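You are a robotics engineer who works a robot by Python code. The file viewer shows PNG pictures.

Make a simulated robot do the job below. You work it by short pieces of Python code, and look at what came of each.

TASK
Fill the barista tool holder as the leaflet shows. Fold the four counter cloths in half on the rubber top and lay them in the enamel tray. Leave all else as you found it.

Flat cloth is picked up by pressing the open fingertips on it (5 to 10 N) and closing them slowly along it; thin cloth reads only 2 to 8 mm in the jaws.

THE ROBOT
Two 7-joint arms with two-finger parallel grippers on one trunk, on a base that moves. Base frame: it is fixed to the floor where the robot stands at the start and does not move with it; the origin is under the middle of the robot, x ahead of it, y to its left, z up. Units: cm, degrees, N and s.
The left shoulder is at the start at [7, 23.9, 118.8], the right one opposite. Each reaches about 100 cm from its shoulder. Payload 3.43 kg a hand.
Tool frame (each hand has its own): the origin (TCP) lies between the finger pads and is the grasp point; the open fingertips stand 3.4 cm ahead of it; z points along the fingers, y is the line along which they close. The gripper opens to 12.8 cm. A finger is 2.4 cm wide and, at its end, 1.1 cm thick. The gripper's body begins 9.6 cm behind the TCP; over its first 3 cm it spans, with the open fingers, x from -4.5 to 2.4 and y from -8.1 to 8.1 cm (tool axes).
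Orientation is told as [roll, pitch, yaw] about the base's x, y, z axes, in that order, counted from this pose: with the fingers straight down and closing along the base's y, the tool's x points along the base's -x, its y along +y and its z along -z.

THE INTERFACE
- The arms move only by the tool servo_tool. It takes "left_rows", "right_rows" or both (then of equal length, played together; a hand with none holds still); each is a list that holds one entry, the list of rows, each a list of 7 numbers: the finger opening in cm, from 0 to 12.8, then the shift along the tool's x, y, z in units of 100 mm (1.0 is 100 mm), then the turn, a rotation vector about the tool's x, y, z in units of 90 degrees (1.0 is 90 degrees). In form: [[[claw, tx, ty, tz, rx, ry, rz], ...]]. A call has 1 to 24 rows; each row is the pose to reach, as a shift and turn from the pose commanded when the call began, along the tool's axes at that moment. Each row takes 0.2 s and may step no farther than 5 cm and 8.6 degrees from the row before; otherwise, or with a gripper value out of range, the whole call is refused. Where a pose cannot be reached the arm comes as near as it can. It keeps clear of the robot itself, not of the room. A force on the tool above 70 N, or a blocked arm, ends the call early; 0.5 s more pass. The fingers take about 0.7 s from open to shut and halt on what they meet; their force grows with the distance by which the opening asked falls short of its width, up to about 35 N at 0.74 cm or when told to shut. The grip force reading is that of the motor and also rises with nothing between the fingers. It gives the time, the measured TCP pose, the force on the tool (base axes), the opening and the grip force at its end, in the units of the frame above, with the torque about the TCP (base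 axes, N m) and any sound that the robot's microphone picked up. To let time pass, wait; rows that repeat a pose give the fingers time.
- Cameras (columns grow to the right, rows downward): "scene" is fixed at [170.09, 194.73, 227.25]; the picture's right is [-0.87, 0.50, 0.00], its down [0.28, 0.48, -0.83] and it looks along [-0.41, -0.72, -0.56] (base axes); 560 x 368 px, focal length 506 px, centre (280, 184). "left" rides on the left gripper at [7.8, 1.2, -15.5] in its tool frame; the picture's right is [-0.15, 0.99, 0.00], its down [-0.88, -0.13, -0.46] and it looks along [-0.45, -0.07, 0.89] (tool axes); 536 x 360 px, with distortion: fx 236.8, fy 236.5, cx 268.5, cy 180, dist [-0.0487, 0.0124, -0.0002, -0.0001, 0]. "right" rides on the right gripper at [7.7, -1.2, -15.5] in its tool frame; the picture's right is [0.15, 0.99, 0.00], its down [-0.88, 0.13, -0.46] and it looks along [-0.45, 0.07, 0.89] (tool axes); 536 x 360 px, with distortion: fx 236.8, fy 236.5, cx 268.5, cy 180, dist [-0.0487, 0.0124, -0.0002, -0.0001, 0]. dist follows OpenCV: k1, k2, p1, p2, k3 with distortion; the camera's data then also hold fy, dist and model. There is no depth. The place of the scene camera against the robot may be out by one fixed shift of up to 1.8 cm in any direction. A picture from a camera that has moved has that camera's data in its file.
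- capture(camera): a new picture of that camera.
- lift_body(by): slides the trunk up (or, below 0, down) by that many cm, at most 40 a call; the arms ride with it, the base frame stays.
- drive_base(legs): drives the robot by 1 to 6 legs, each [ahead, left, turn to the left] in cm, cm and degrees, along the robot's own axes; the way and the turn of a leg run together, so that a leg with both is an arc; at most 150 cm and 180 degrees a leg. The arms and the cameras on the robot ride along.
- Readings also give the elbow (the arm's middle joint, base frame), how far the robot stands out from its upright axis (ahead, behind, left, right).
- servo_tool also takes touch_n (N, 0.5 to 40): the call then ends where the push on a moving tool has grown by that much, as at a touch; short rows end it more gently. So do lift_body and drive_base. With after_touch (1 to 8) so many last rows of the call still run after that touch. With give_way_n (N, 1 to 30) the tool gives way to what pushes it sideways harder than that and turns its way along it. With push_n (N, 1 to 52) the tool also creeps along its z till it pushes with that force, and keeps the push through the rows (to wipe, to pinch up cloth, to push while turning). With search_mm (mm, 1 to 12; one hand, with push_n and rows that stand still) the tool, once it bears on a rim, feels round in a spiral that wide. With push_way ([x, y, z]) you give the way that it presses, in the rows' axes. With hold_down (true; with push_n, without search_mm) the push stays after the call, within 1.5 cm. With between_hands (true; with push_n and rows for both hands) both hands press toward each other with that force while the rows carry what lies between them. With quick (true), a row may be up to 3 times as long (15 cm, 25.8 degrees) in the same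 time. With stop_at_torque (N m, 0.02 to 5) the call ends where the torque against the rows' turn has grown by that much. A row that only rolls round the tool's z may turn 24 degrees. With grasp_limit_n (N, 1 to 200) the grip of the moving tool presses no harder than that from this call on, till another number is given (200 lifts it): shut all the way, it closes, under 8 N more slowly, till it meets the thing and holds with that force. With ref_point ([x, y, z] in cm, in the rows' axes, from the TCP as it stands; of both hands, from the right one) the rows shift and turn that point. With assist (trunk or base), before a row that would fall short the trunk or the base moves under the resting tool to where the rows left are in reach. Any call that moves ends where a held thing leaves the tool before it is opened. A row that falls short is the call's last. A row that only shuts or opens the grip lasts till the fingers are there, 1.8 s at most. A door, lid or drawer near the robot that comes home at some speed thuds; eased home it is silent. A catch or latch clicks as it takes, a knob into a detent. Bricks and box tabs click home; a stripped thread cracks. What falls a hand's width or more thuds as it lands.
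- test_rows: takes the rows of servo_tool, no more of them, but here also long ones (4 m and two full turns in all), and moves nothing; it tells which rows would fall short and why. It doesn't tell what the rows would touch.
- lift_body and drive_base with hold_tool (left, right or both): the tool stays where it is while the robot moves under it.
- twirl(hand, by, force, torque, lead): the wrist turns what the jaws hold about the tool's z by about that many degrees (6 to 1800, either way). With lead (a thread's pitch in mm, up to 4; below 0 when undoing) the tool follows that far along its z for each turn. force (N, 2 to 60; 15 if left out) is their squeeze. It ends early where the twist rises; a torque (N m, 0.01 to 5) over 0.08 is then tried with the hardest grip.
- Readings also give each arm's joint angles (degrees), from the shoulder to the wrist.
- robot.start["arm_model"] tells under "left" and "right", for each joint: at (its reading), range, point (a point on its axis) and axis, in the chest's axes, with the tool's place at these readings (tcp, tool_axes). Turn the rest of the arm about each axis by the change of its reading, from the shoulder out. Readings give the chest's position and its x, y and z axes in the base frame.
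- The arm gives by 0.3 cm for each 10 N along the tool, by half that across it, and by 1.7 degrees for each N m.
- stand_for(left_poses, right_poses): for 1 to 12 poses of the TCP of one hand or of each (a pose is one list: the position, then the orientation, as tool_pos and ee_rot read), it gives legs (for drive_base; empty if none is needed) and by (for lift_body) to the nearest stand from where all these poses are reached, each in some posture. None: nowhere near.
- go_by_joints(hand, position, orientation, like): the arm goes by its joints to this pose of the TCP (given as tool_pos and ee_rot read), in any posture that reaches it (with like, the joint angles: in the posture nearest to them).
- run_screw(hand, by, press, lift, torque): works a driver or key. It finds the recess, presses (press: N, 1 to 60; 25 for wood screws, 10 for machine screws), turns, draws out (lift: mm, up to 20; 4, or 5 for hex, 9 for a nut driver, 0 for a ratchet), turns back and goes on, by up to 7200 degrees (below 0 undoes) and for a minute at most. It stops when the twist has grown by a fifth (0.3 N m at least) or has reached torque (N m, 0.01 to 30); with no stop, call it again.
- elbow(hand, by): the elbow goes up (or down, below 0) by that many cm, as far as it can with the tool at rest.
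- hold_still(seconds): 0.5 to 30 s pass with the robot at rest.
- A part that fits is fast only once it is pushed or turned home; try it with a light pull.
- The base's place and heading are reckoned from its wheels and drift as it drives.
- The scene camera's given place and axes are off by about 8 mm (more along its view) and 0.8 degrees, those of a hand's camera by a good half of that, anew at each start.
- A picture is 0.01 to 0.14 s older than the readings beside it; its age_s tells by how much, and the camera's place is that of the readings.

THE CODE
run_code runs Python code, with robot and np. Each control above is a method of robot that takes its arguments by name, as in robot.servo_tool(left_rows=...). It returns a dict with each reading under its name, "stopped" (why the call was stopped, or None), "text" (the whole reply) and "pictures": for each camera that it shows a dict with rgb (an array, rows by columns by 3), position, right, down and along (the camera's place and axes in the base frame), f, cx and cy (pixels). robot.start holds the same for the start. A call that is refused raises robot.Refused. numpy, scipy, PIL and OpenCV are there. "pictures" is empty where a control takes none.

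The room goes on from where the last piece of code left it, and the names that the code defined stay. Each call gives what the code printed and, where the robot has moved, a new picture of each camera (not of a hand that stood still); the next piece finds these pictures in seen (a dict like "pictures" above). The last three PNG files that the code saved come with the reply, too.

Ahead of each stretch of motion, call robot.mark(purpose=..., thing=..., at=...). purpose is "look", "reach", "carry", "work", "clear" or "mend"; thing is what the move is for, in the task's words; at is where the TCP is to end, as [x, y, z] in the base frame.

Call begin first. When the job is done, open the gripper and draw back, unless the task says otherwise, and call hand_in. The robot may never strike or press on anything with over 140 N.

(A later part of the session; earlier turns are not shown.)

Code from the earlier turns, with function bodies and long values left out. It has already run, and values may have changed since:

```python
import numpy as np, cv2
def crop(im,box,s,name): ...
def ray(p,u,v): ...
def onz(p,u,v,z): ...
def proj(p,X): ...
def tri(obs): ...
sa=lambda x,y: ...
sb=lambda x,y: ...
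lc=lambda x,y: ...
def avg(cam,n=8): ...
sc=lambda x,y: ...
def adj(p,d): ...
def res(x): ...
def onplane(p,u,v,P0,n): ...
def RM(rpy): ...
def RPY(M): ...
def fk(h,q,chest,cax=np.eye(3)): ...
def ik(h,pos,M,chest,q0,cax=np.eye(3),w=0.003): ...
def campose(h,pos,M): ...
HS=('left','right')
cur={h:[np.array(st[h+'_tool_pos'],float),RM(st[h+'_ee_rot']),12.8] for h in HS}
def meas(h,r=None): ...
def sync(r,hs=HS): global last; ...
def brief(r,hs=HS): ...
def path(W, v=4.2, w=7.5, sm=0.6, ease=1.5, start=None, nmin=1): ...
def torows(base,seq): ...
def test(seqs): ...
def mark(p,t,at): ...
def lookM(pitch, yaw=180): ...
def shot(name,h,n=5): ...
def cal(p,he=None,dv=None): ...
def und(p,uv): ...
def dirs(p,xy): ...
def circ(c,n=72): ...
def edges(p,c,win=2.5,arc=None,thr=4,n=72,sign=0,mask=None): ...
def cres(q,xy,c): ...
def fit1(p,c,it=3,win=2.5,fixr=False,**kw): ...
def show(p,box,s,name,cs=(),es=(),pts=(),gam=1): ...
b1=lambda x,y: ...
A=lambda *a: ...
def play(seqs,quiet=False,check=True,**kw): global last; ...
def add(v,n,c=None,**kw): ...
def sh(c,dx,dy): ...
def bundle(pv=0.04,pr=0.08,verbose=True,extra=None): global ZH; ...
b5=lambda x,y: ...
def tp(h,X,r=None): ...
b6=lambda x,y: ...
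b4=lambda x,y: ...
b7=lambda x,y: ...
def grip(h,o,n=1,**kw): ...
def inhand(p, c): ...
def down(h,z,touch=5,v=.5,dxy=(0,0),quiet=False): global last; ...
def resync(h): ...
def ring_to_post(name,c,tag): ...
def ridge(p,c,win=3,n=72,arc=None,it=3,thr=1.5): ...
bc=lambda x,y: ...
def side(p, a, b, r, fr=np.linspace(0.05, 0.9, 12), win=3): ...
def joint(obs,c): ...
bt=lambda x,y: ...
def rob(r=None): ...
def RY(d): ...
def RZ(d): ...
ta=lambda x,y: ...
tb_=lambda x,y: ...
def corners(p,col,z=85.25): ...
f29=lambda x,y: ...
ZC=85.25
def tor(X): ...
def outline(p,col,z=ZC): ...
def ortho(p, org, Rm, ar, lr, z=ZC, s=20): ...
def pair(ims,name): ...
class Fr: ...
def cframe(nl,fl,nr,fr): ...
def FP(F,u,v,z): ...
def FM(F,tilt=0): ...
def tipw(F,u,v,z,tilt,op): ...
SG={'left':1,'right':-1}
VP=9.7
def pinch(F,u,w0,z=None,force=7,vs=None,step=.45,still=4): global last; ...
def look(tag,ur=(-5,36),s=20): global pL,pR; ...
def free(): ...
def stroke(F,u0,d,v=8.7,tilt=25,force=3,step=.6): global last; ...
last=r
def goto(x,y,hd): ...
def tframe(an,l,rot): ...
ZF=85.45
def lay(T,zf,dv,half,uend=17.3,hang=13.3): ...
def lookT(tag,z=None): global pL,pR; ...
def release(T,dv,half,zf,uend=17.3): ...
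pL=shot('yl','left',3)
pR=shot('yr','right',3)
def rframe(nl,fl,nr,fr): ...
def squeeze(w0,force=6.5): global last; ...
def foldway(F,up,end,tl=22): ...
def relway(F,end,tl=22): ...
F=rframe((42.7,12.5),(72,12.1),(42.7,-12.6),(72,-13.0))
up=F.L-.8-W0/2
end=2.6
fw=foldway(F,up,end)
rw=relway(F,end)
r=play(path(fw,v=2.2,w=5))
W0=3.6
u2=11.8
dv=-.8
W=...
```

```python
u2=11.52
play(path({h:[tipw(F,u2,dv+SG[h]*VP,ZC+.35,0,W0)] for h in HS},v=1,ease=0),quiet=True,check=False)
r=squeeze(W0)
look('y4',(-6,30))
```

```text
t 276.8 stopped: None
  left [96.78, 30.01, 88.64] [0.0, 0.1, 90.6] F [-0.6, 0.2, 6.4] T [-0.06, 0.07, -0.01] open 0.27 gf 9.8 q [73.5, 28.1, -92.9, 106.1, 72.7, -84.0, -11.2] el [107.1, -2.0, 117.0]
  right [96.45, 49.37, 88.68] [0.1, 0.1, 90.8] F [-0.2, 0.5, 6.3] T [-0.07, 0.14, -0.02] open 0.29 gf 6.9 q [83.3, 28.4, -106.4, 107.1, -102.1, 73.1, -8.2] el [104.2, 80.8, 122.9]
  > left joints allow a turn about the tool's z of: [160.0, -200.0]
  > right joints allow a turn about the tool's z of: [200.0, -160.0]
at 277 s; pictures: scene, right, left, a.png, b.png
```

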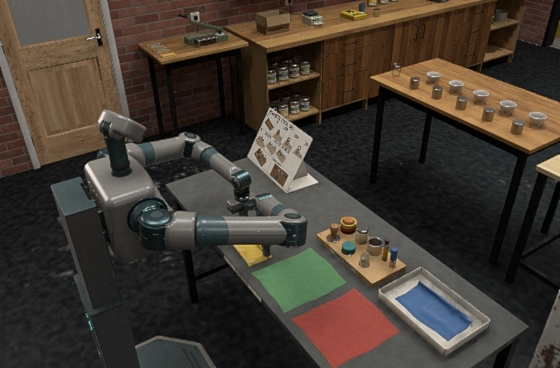

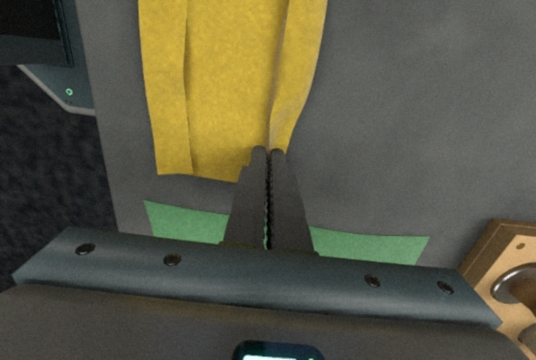

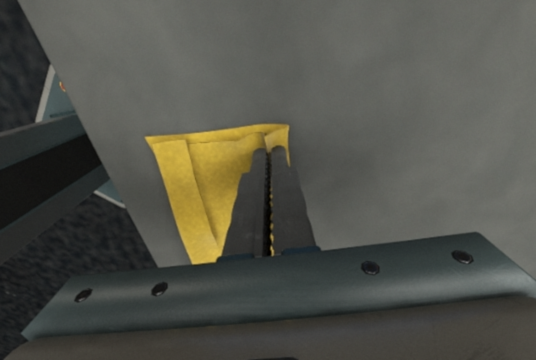

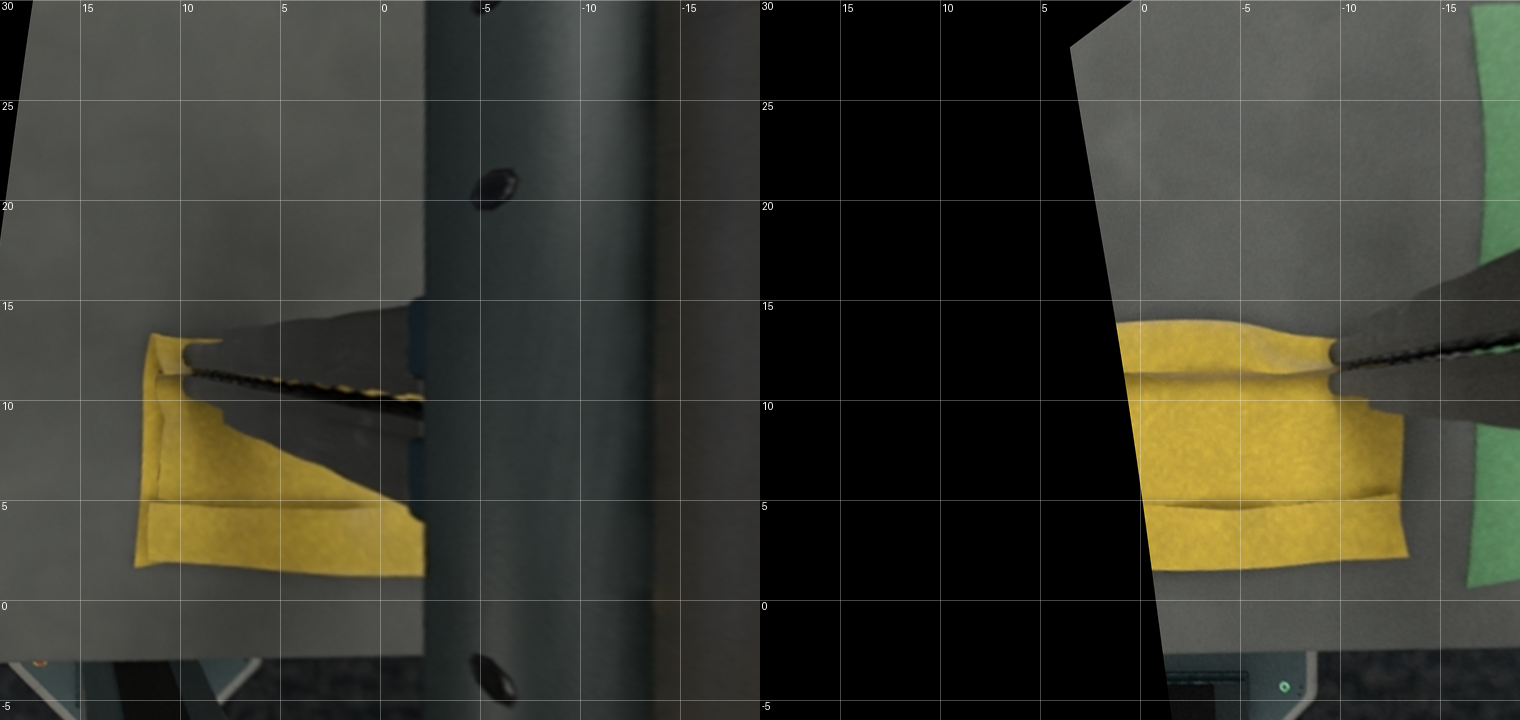

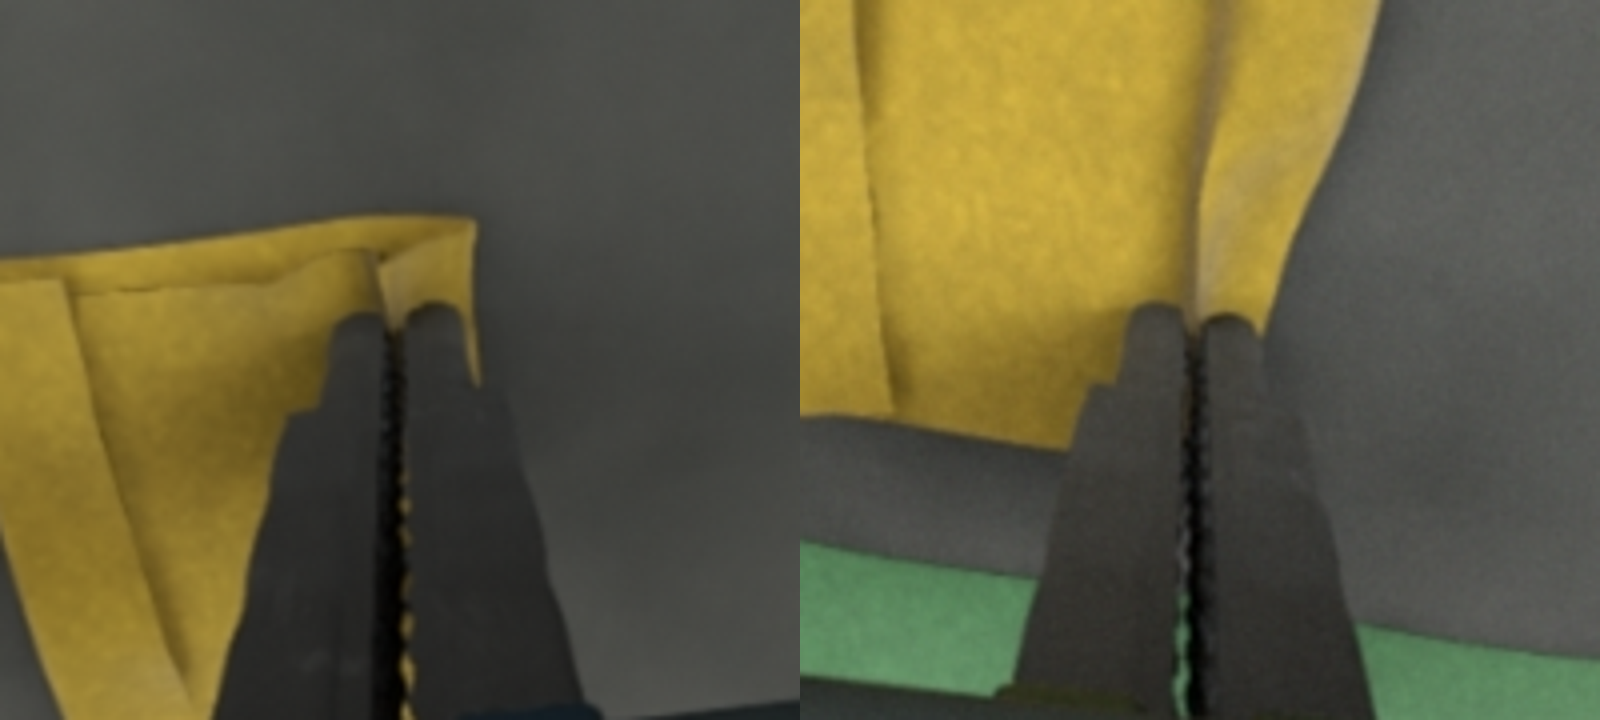

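```python
def liftgo(name,dv,u2):
    global pL,pR
    W={h:[tipw(F,u2-1.8,dv+SG[h]*VP,ZC+8,0,0),tipw(F,u2,dv+SG[h]*VP,ZC+22,0,0)] for h in HS}
    mark('carry',name,W['left'][-1][0])
    r=play(path(W,v=2.4))
    assert r['left_opening']>.1 and r['right_opening']>.1
    mark('carry',name,[76,98,110])
    goto(129.6,106.5,182.3)
    for h in HS:cur[h][2]=0
    pL=shot('tl','left',2);pR=shot('tr','right',2)
    o,Rz=rob()
    pair([ortho(p,o,Rz,(45,90),(-30,20),z=89.0,s=15) for p in(pL,pR)],'a.png')
    S3=robot.capture(camera='scene')['pictures']['scene'];crop(S3['rgb'],(350,230,490,350),8,'c.png')
liftgo('yellow counter cloth',dv,u2)
```

```text
t 279.6 stopped: None
  left [96.75, 30.0, 110.56] [-0.2, 0.0, 90.6] F [0.2, -0.1, -0.3] T [0.03, 0.02, -0.03] open 0.27 gf 9.2 q [90.9, 28.6, -81.3, 110.6, 93.8, -98.3, -8.2] el [105.6, -2.4, 129.4]
  right [96.45, 49.43, 110.52] [-0.1, 0.2, 90.9] F [0.3, 0.4, 0.4] T [-0.08, 0.05, -0.01] open 0.28 gf 6.6 q [101.0, 30.8, -94.7, 111.7, -81.0, 87.2, -9.4] el [105.2, 82.3, 135.39]
  > left joints allow a turn about the tool's z of: [160.0, -180.0]
  > right joints allow a turn about the tool's z of: [200.0, -160.0]
base [129.59, 107.9, -177.6] stopped None [] 0.27 0.28 283.4
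at 285 s; pictures: scene, right, left, a.png, c.png
```

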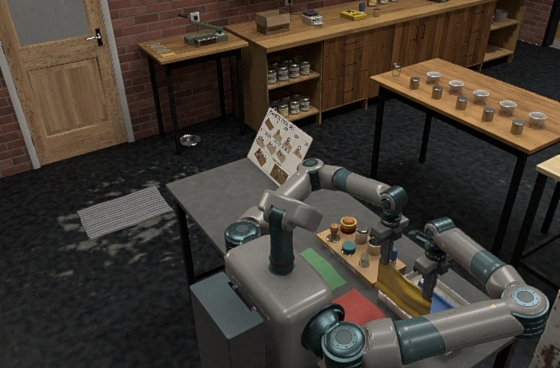

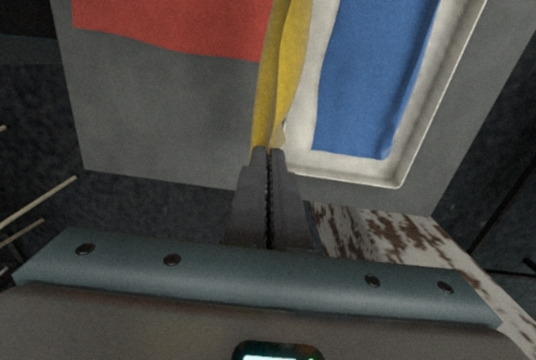

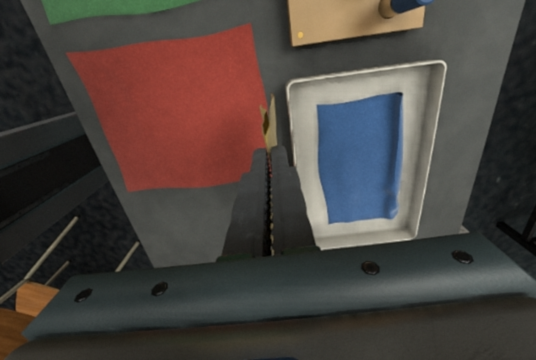

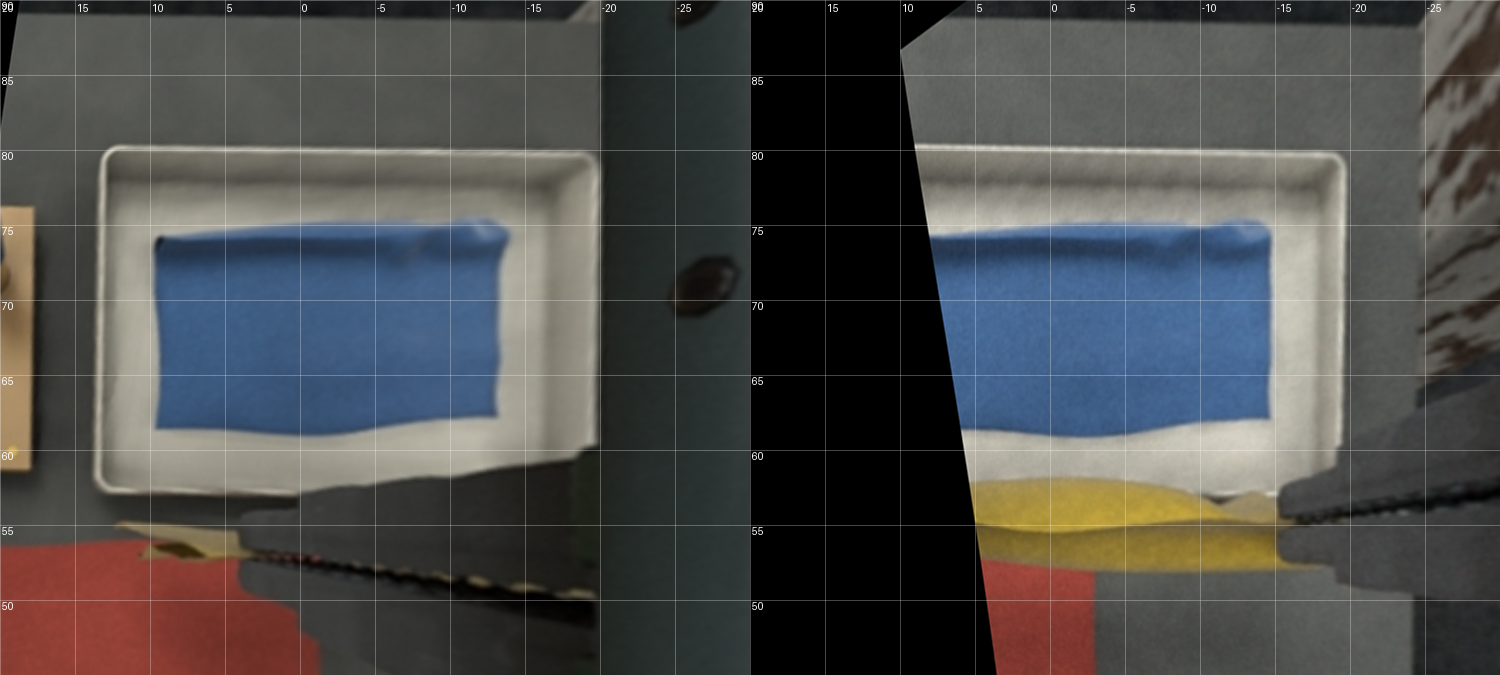

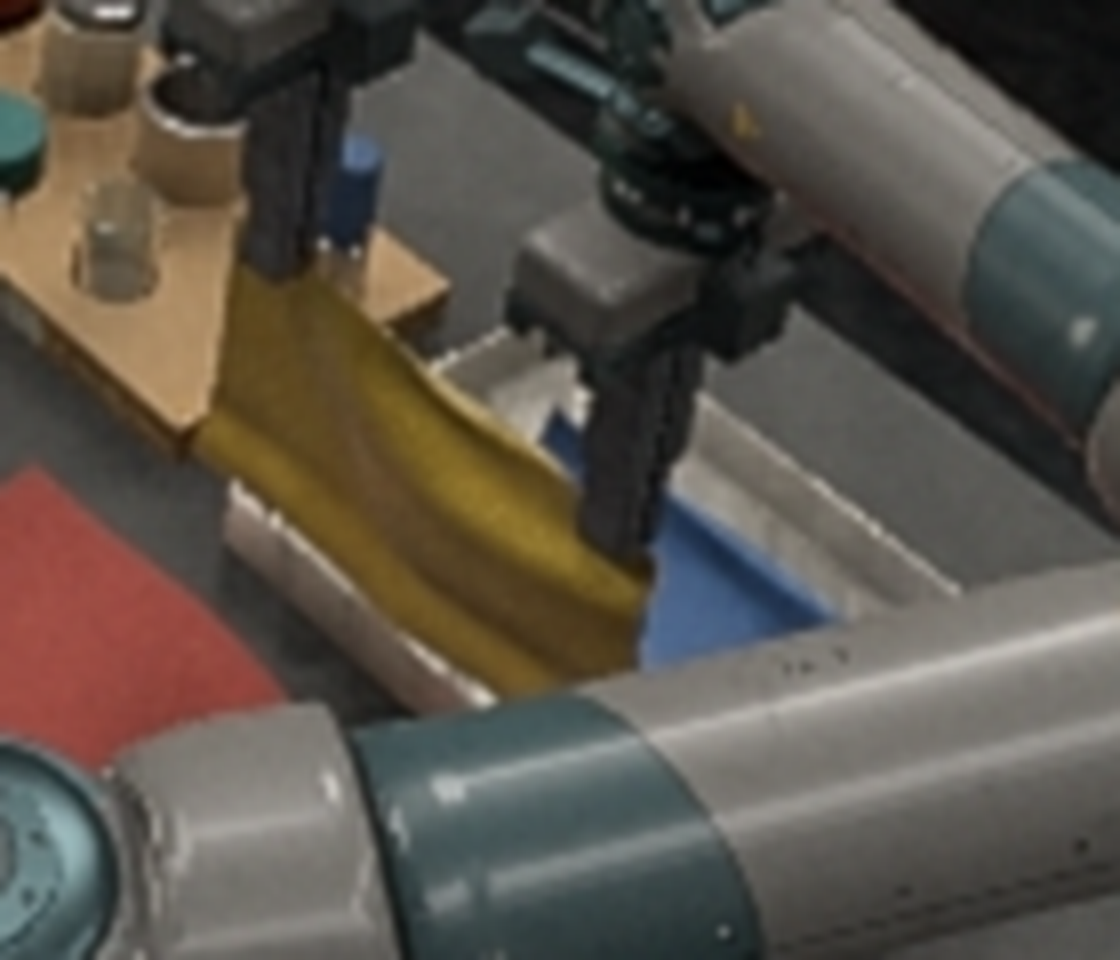

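```python
T=tframe(57.05,-3.1,-.8)
half=np.linalg.norm((cur['left'][0]-cur['right'][0])[:2])/2
def lay(T,zf,dv,half,uend=17.3,hang=13.3,u0=3.3):
    return {h:[tipw(T,u0-.6,dv+SG[h]*half,ZC+21,0,0),tipw(T,u0,dv+SG[h]*half,zf+hang+1.2,0,0),tipw(T,uend-2.5,dv+SG[h]*half,zf+3.0,0,0),tipw(T,uend,dv+SG[h]*half,zf+1.0,0,0)] for h in HS}
zf=ZF+.6
W=lay(T,zf,0,half)
mark('carry','yellow counter cloth',W['left'][-1][0])
play(path(W,v=[2.2,1.8,1.6,1.2]))
lookT('t3')
```

```text
t 289.7 stopped: None
  left [55.5, 98.29, 90.45] [-0.1, -0.2, 91.8] F [0.5, 0.1, 0.2] T [-0.03, 0.09, 0.0] open 0.27 gf 9.0 q [77.5, 10.6, -88.0, 57.4, 79.8, -82.8, -43.5] el [82.0, 77.0, 119.1]
  right [54.99, 117.67, 90.54] [0.2, -0.3, 91.6] F [-0.1, 0.2, 0.7] T [-0.04, -0.03, -0.01] open 0.28 gf 6.8 q [83.1, 18.2, -100.0, 63.7, -91.2, 76.0, -42.9] el [79.8, 139.9, 122.6]
  > left joints allow a turn about the tool's z of: [120.0, -220.0]
  > right joints allow a turn about the tool's z of: [210.0, -120.0]
at 290 s; pictures: scene, right, left, a.png, b.png
```

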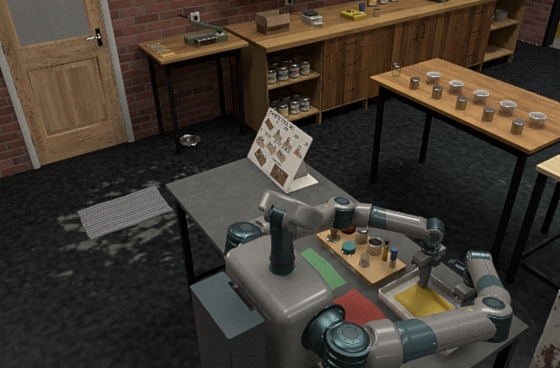

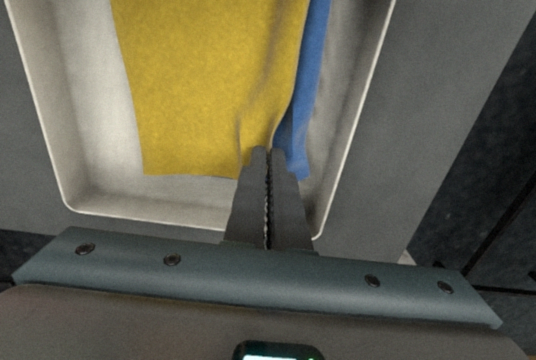

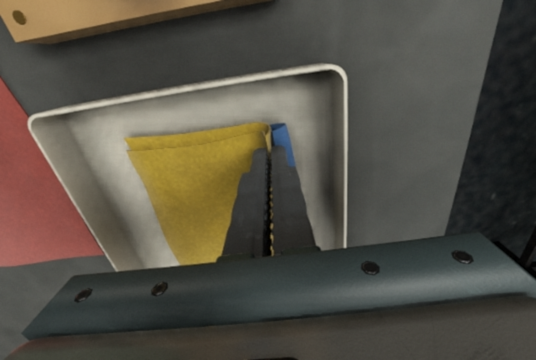

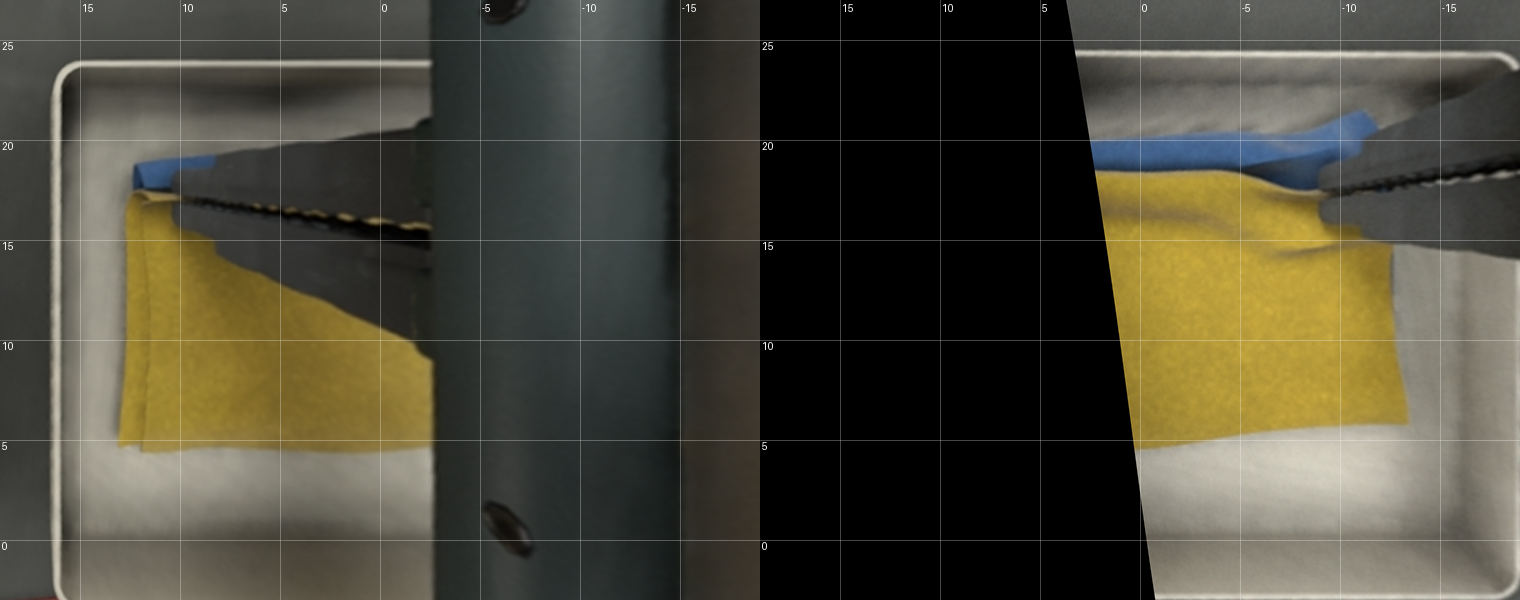

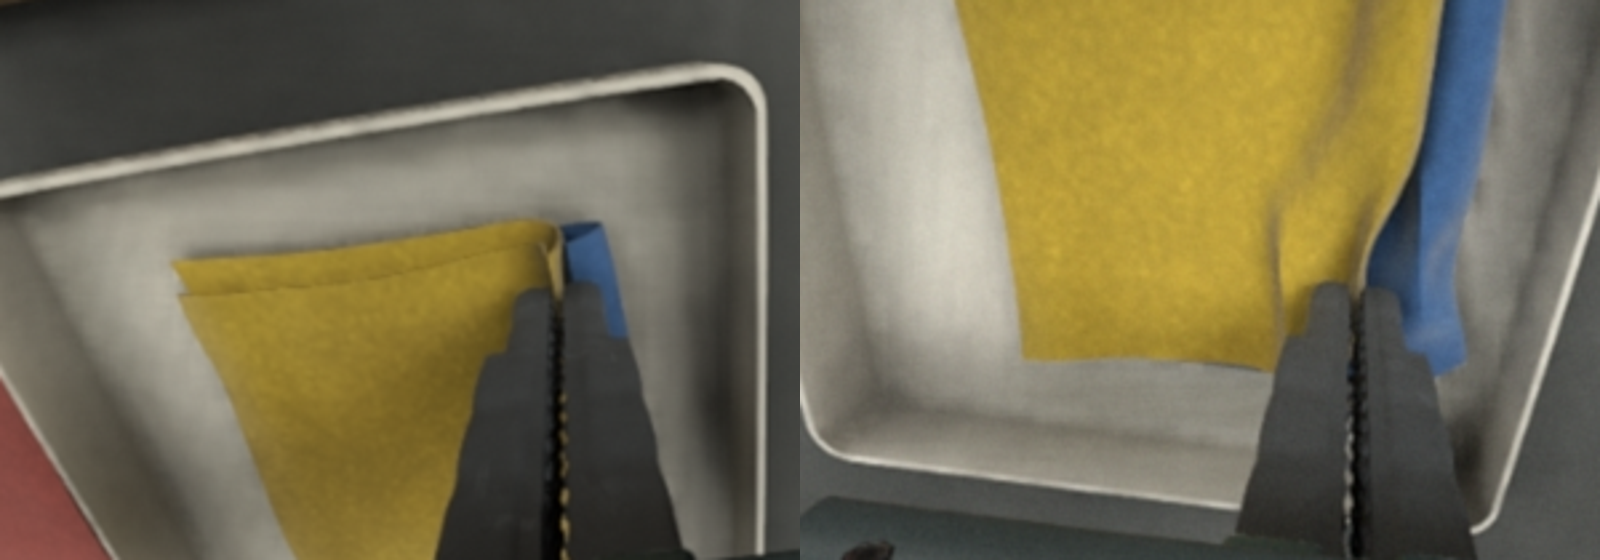

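```python
def release(T,dv,half,zf,uend=17.3):
    play({h:[tipw(T,uend-.3,dv+SG[h]*half,zf+1.2,0,2.0)]*2 for h in HS},check=False,quiet=True)
    W={h:[tipw(T,uend,dv+SG[h]*half,zf+6,0,3.0),tipw(T,9,dv+SG[h]*(half+2),ZC+24,0,10)] for h in HS}
    play(path(W,v=[2,4]))
mark('clear','yellow counter cloth',tipw(T,9,12,ZC+24,0,0)[0])
release(T,0,half,zf)
lookT('t4');import shutil;shutil.copy('a.png','b.png')
mark('reach','green counter cloth',[82,60,89])
goto(150.8,70.6,181.6)
pL=shot('gl','left',3);pR=shot('gr','right',3)
o,Rz=rob()
pair([ortho(p,o,Rz,(35,82),(-21,21),s=18) for p in(pL,pR)],'a.png')
```

```text
t 292.8 stopped: None
  left [63.83, 96.48, 112.64] [0.1, 0.1, 91.8] F [0.3, -0.1, -0.5] T [-0.01, 0.06, -0.03] open 9.97 gf 0.0 q [93.1, 21.7, -81.4, 85.4, 91.7, -99.9, -26.6] el [83.2, 68.9, 130.7]
  right [63.24, 119.78, 112.69] [0.1, -0.3, 91.7] F [0.0, 0.5, 0.4] T [-0.1, 0.0, -0.01] open 9.95 gf 0.0 q [101.6, 29.4, -94.9, 89.4, -80.4, 91.0, -29.7] el [82.6, 147.9, 135.6]
  > left joints allow a turn about the tool's z of: [140.0, -200.0]
  > right joints allow a turn about the tool's z of: [220.0, -140.0]
base [150.71, 72.17, -178.9] stopped None [] 9.97 9.95 296.1
at 296 s; pictures: scene, right, left, b.png, a.png
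```

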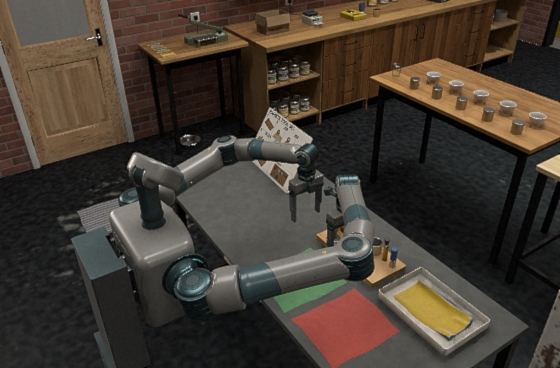

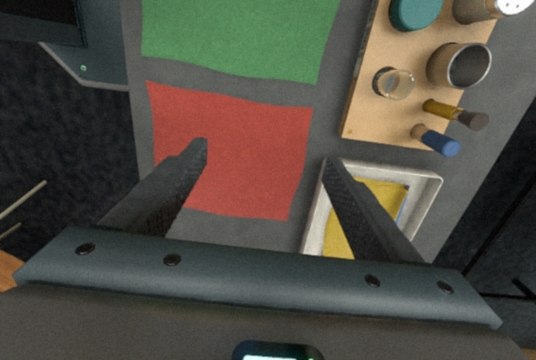

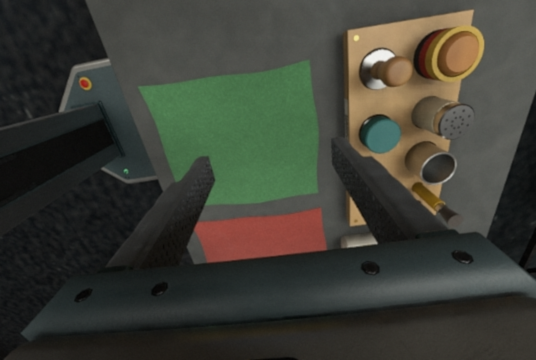

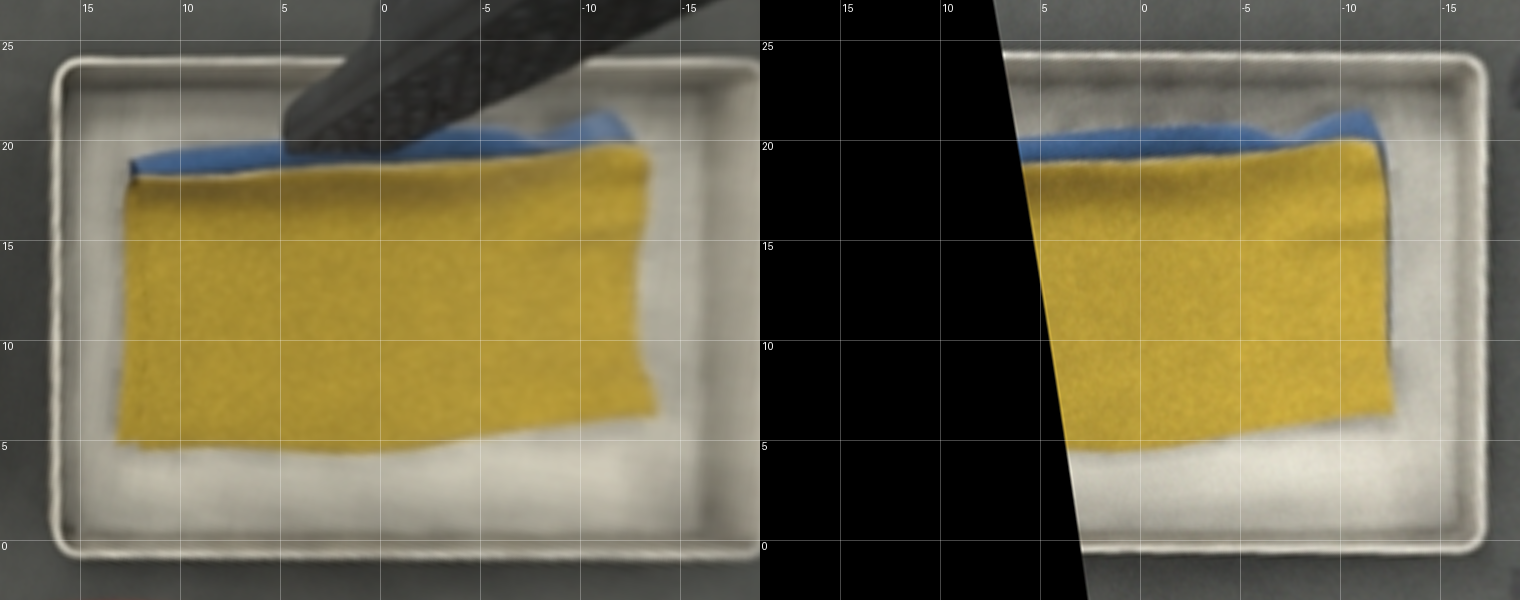

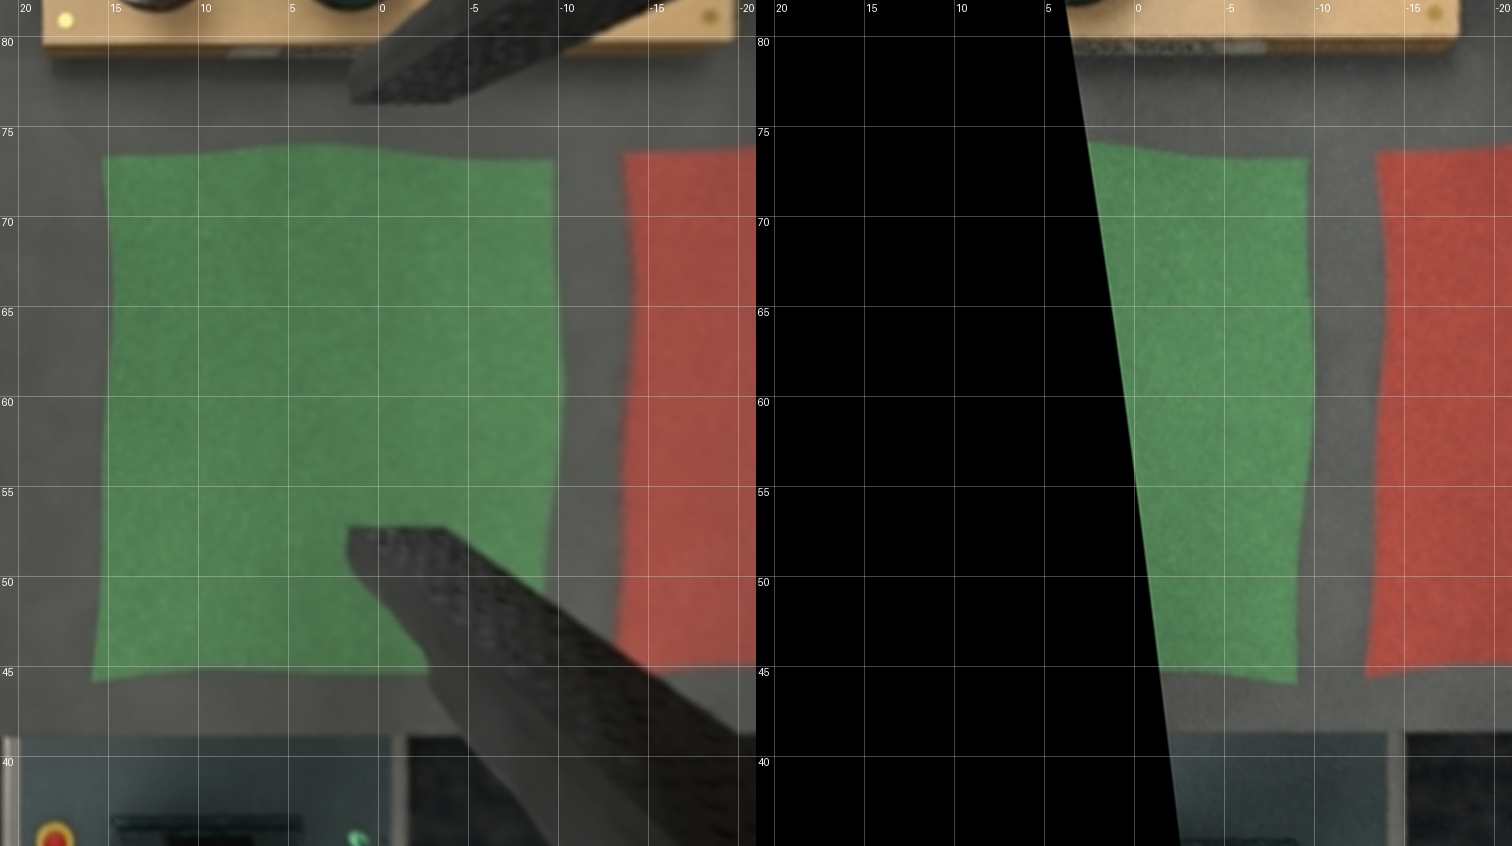

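```python
def first(name):
    global up,W0
    print(F.L,F.W,F.yaw);W0=3.8;up=F.L-.8-W0/2
    W={h:[tipw(F,up-.5,SG[h]*VP,ZC+5,0,W0),tipw(F,up,SG[h]*VP,ZC+.3,0,W0)] for h in HS}
    fw=foldway(F,up,2.0);rw=relway(F,2.0)
    t=test(path({h:W[h]+fw[h]+rw[h] for h in HS},sm=0))
    assert 'fall short' not in t['text']
    mark('reach',name,W['left'][-1][0])
    r=play(path(W,v=[4.2,2]))
    assert max(abs(r[h+'_force'][2]) for h in HS)<4
    mark('work',name,tipw(F,up,VP,ZC,0,0)[0])
    squeeze(W0)
    look('x1')
F=rframe((44.1,15.9),(73.3,15.3),(44.0,-9.2),(73.2,-9.7))
first('green counter cloth')
```

```text
29.20517933517957 25.050199600003193 -179.55389908941075
TEST 18 every row is in reach
t 298.5 stopped: None
  left [80.38, 58.06, 88.91] [-0.1, 0.0, 90.6] F [0.4, 0.0, 0.3] T [0.0, 0.08, 0.0] open 3.78 gf 0.1 q [75.4, 21.0, -87.9, 71.8, 77.8, -82.6, -39.4] el [104.8, 34.6, 117.8]
  right [80.18, 77.4, 89.0] [0.1, 0.1, 90.5] F [-0.4, -0.1, 0.8] T [0.02, -0.07, -0.01] open 3.75 gf 0.2 q [82.1, 15.1, -100.7, 69.3, -93.0, 75.1, -33.8] el [101.4, 102.8, 121.7]
  > left joints allow a turn about the tool's z of: [130.0, -240.0]
  > right joints allow a turn about the tool's z of: [210.0, -130.0]
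t 305.8 stopped: None
  left [80.33, 58.07, 88.57] [0.0, 0.0, 90.5] F [1.7, 0.3, 6.4] T [0.02, 0.0, 0.01] open 0.27 gf 11.2 q [75.0, 20.8, -87.8, 71.1, 77.5, -82.3, -39.9] el [104.79, 34.8, 117.5]
  right [80.11, 77.38, 88.59] [0.2, -0.1, 90.3] F [-0.1, 0.2, 6.7] T [-0.05, -0.04, 0.01] open 0.28 gf 5.5 q [81.7, 14.7, -100.9, 68.4, -93.3, 74.8, -34.0] el [101.4, 102.5, 121.3]
  > left joints allow a turn about the tool's z of: [130.0, -220.0]
  > right joints allow a turn about the tool's z of: [210.0, -130.0]
at 306 s; pictures: scene, right, left, a.png, b.png
```

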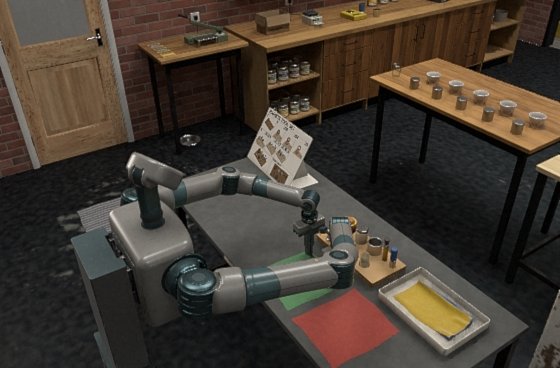

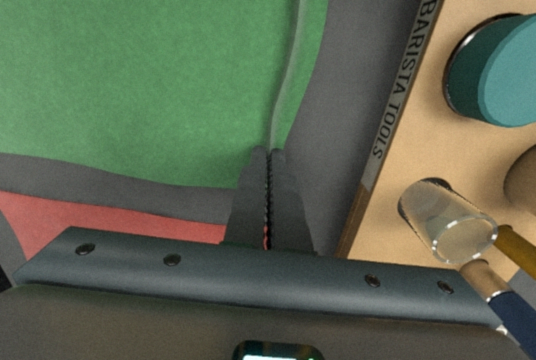

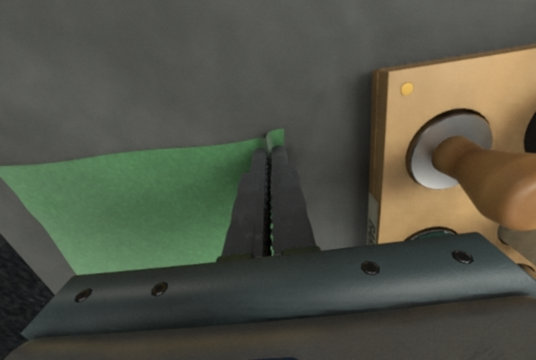

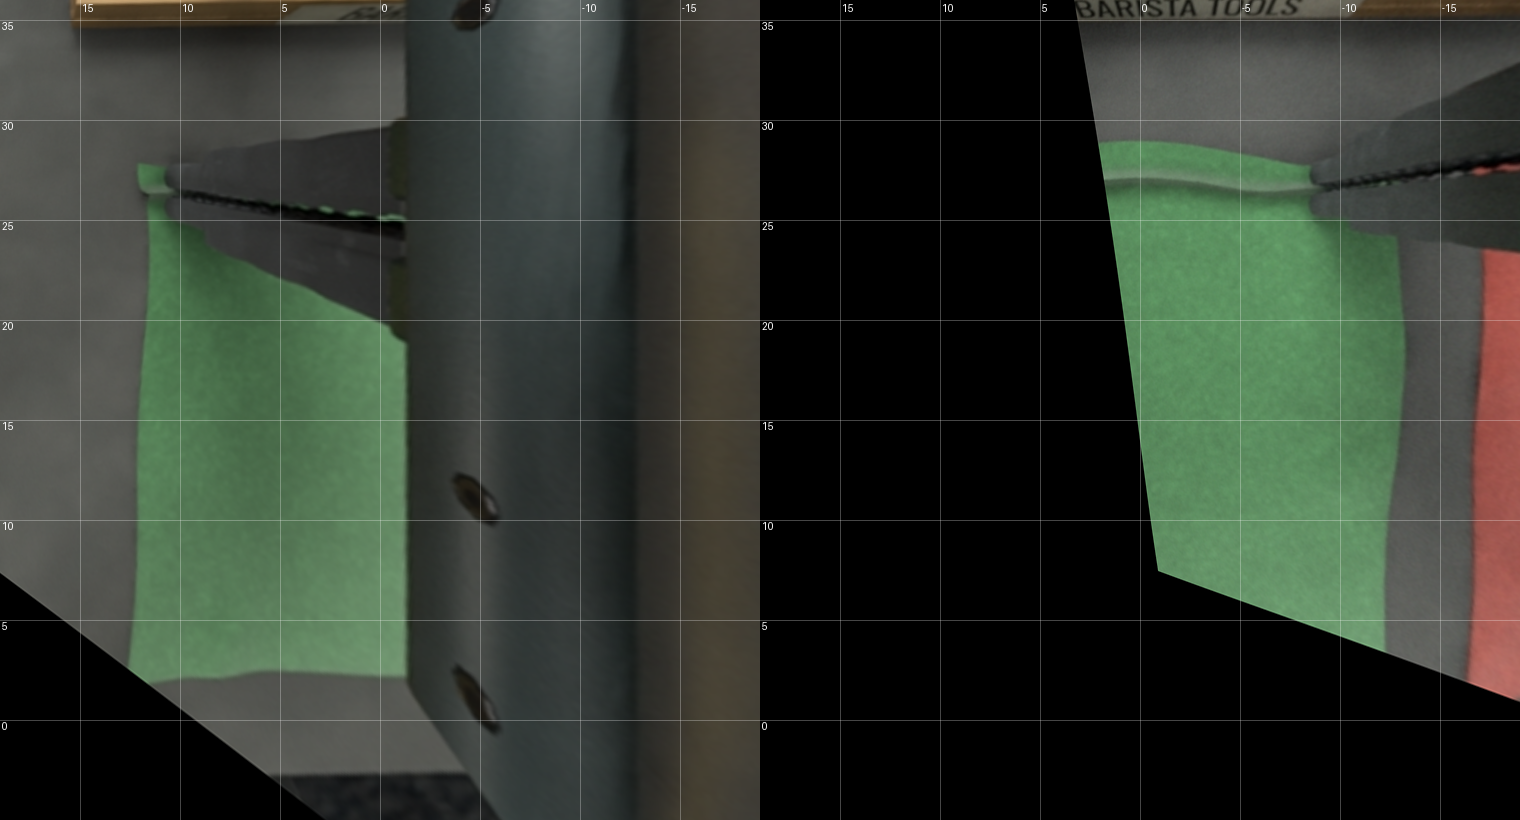

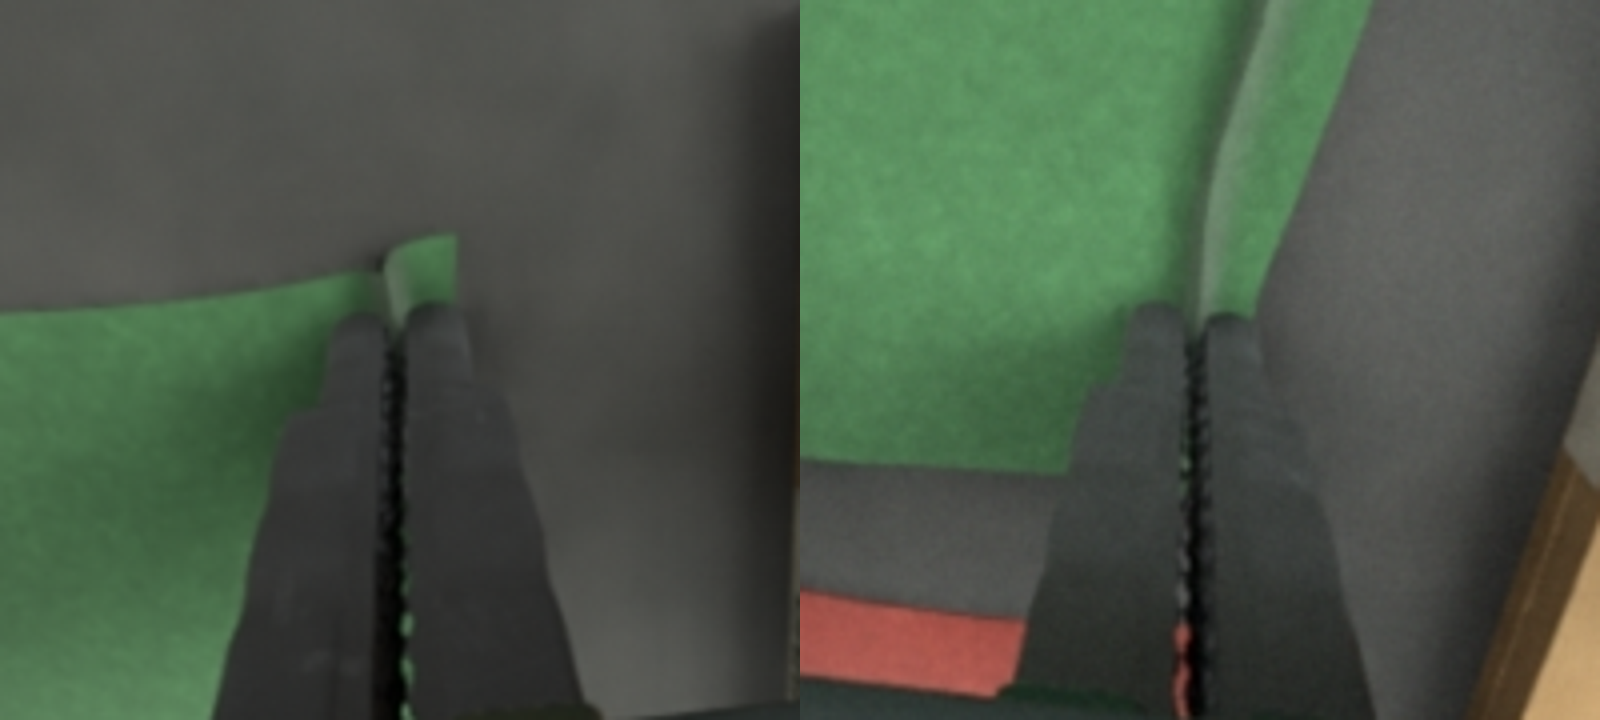

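```python
def fold(name,end):
    fw=foldway(F,up,end);rw=relway(F,end)
    mark('work',name,fw['left'][-1][0])
    r=play(path(fw,v=2.2,w=5))
    assert r['left_opening']>.1 and r['right_opening']>.1
    mark('clear',name,rw['left'][-1][0])
    play(path(rw,v=[.35,1.0,2.0],ease=1))
    look('x2',(-6,30))
fold('green counter cloth',2.6)
```

```text
t 310.0 stopped: None
  left [105.54, 58.22, 89.55] [22.0, 0.0, 90.4] F [0.4, 0.5, -0.3] T [-0.09, 0.09, 0.05] open 0.27 gf 10.7 q [66.9, 35.8, -97.2, 136.6, 40.3, -94.0, 10.5] el [111.3, 24.7, 113.3]
  right [105.36, 77.56, 89.66] [21.9, -0.1, 90.3] F [0.3, -0.3, 0.1] T [0.04, 0.08, -0.01] open 0.27 gf 5.3 q [80.6, 22.2, -112.0, 132.7, -133.9, 88.0, 28.2] el [102.9, 108.2, 120.2]
  > left joints allow a turn about the tool's z of: [220.0, -190.0]
  > right joints allow a turn about the tool's z of: [180.0, -230.0]
t 312.3 stopped: None
  left [106.68, 58.3, 93.81] [13.8, -0.1, 90.4] F [0.4, 0.0, -0.6] T [-0.02, 0.12, -0.01] open 3.46 gf 0.0 q [72.3, 35.8, -92.1, 137.1, 57.2, -94.4, 9.5] el [110.0, 24.6, 116.8]
  right [106.51, 77.57, 94.04] [13.9, 0.0, 90.3] F [0.3, 0.0, -0.1] T [0.02, 0.08, -0.02] open 3.47 gf 0.1 q [85.1, 24.0, -105.9, 133.4, -118.9, 85.8, 24.0] el [102.8, 109.4, 123.7]
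  > left joints allow a turn about the tool's z of: [210.0, -180.0]
  > right joints allow a turn about the tool's z of: [160.0, -220.0]
at 312 s; pictures: scene, right, left, a.png, b.png
```

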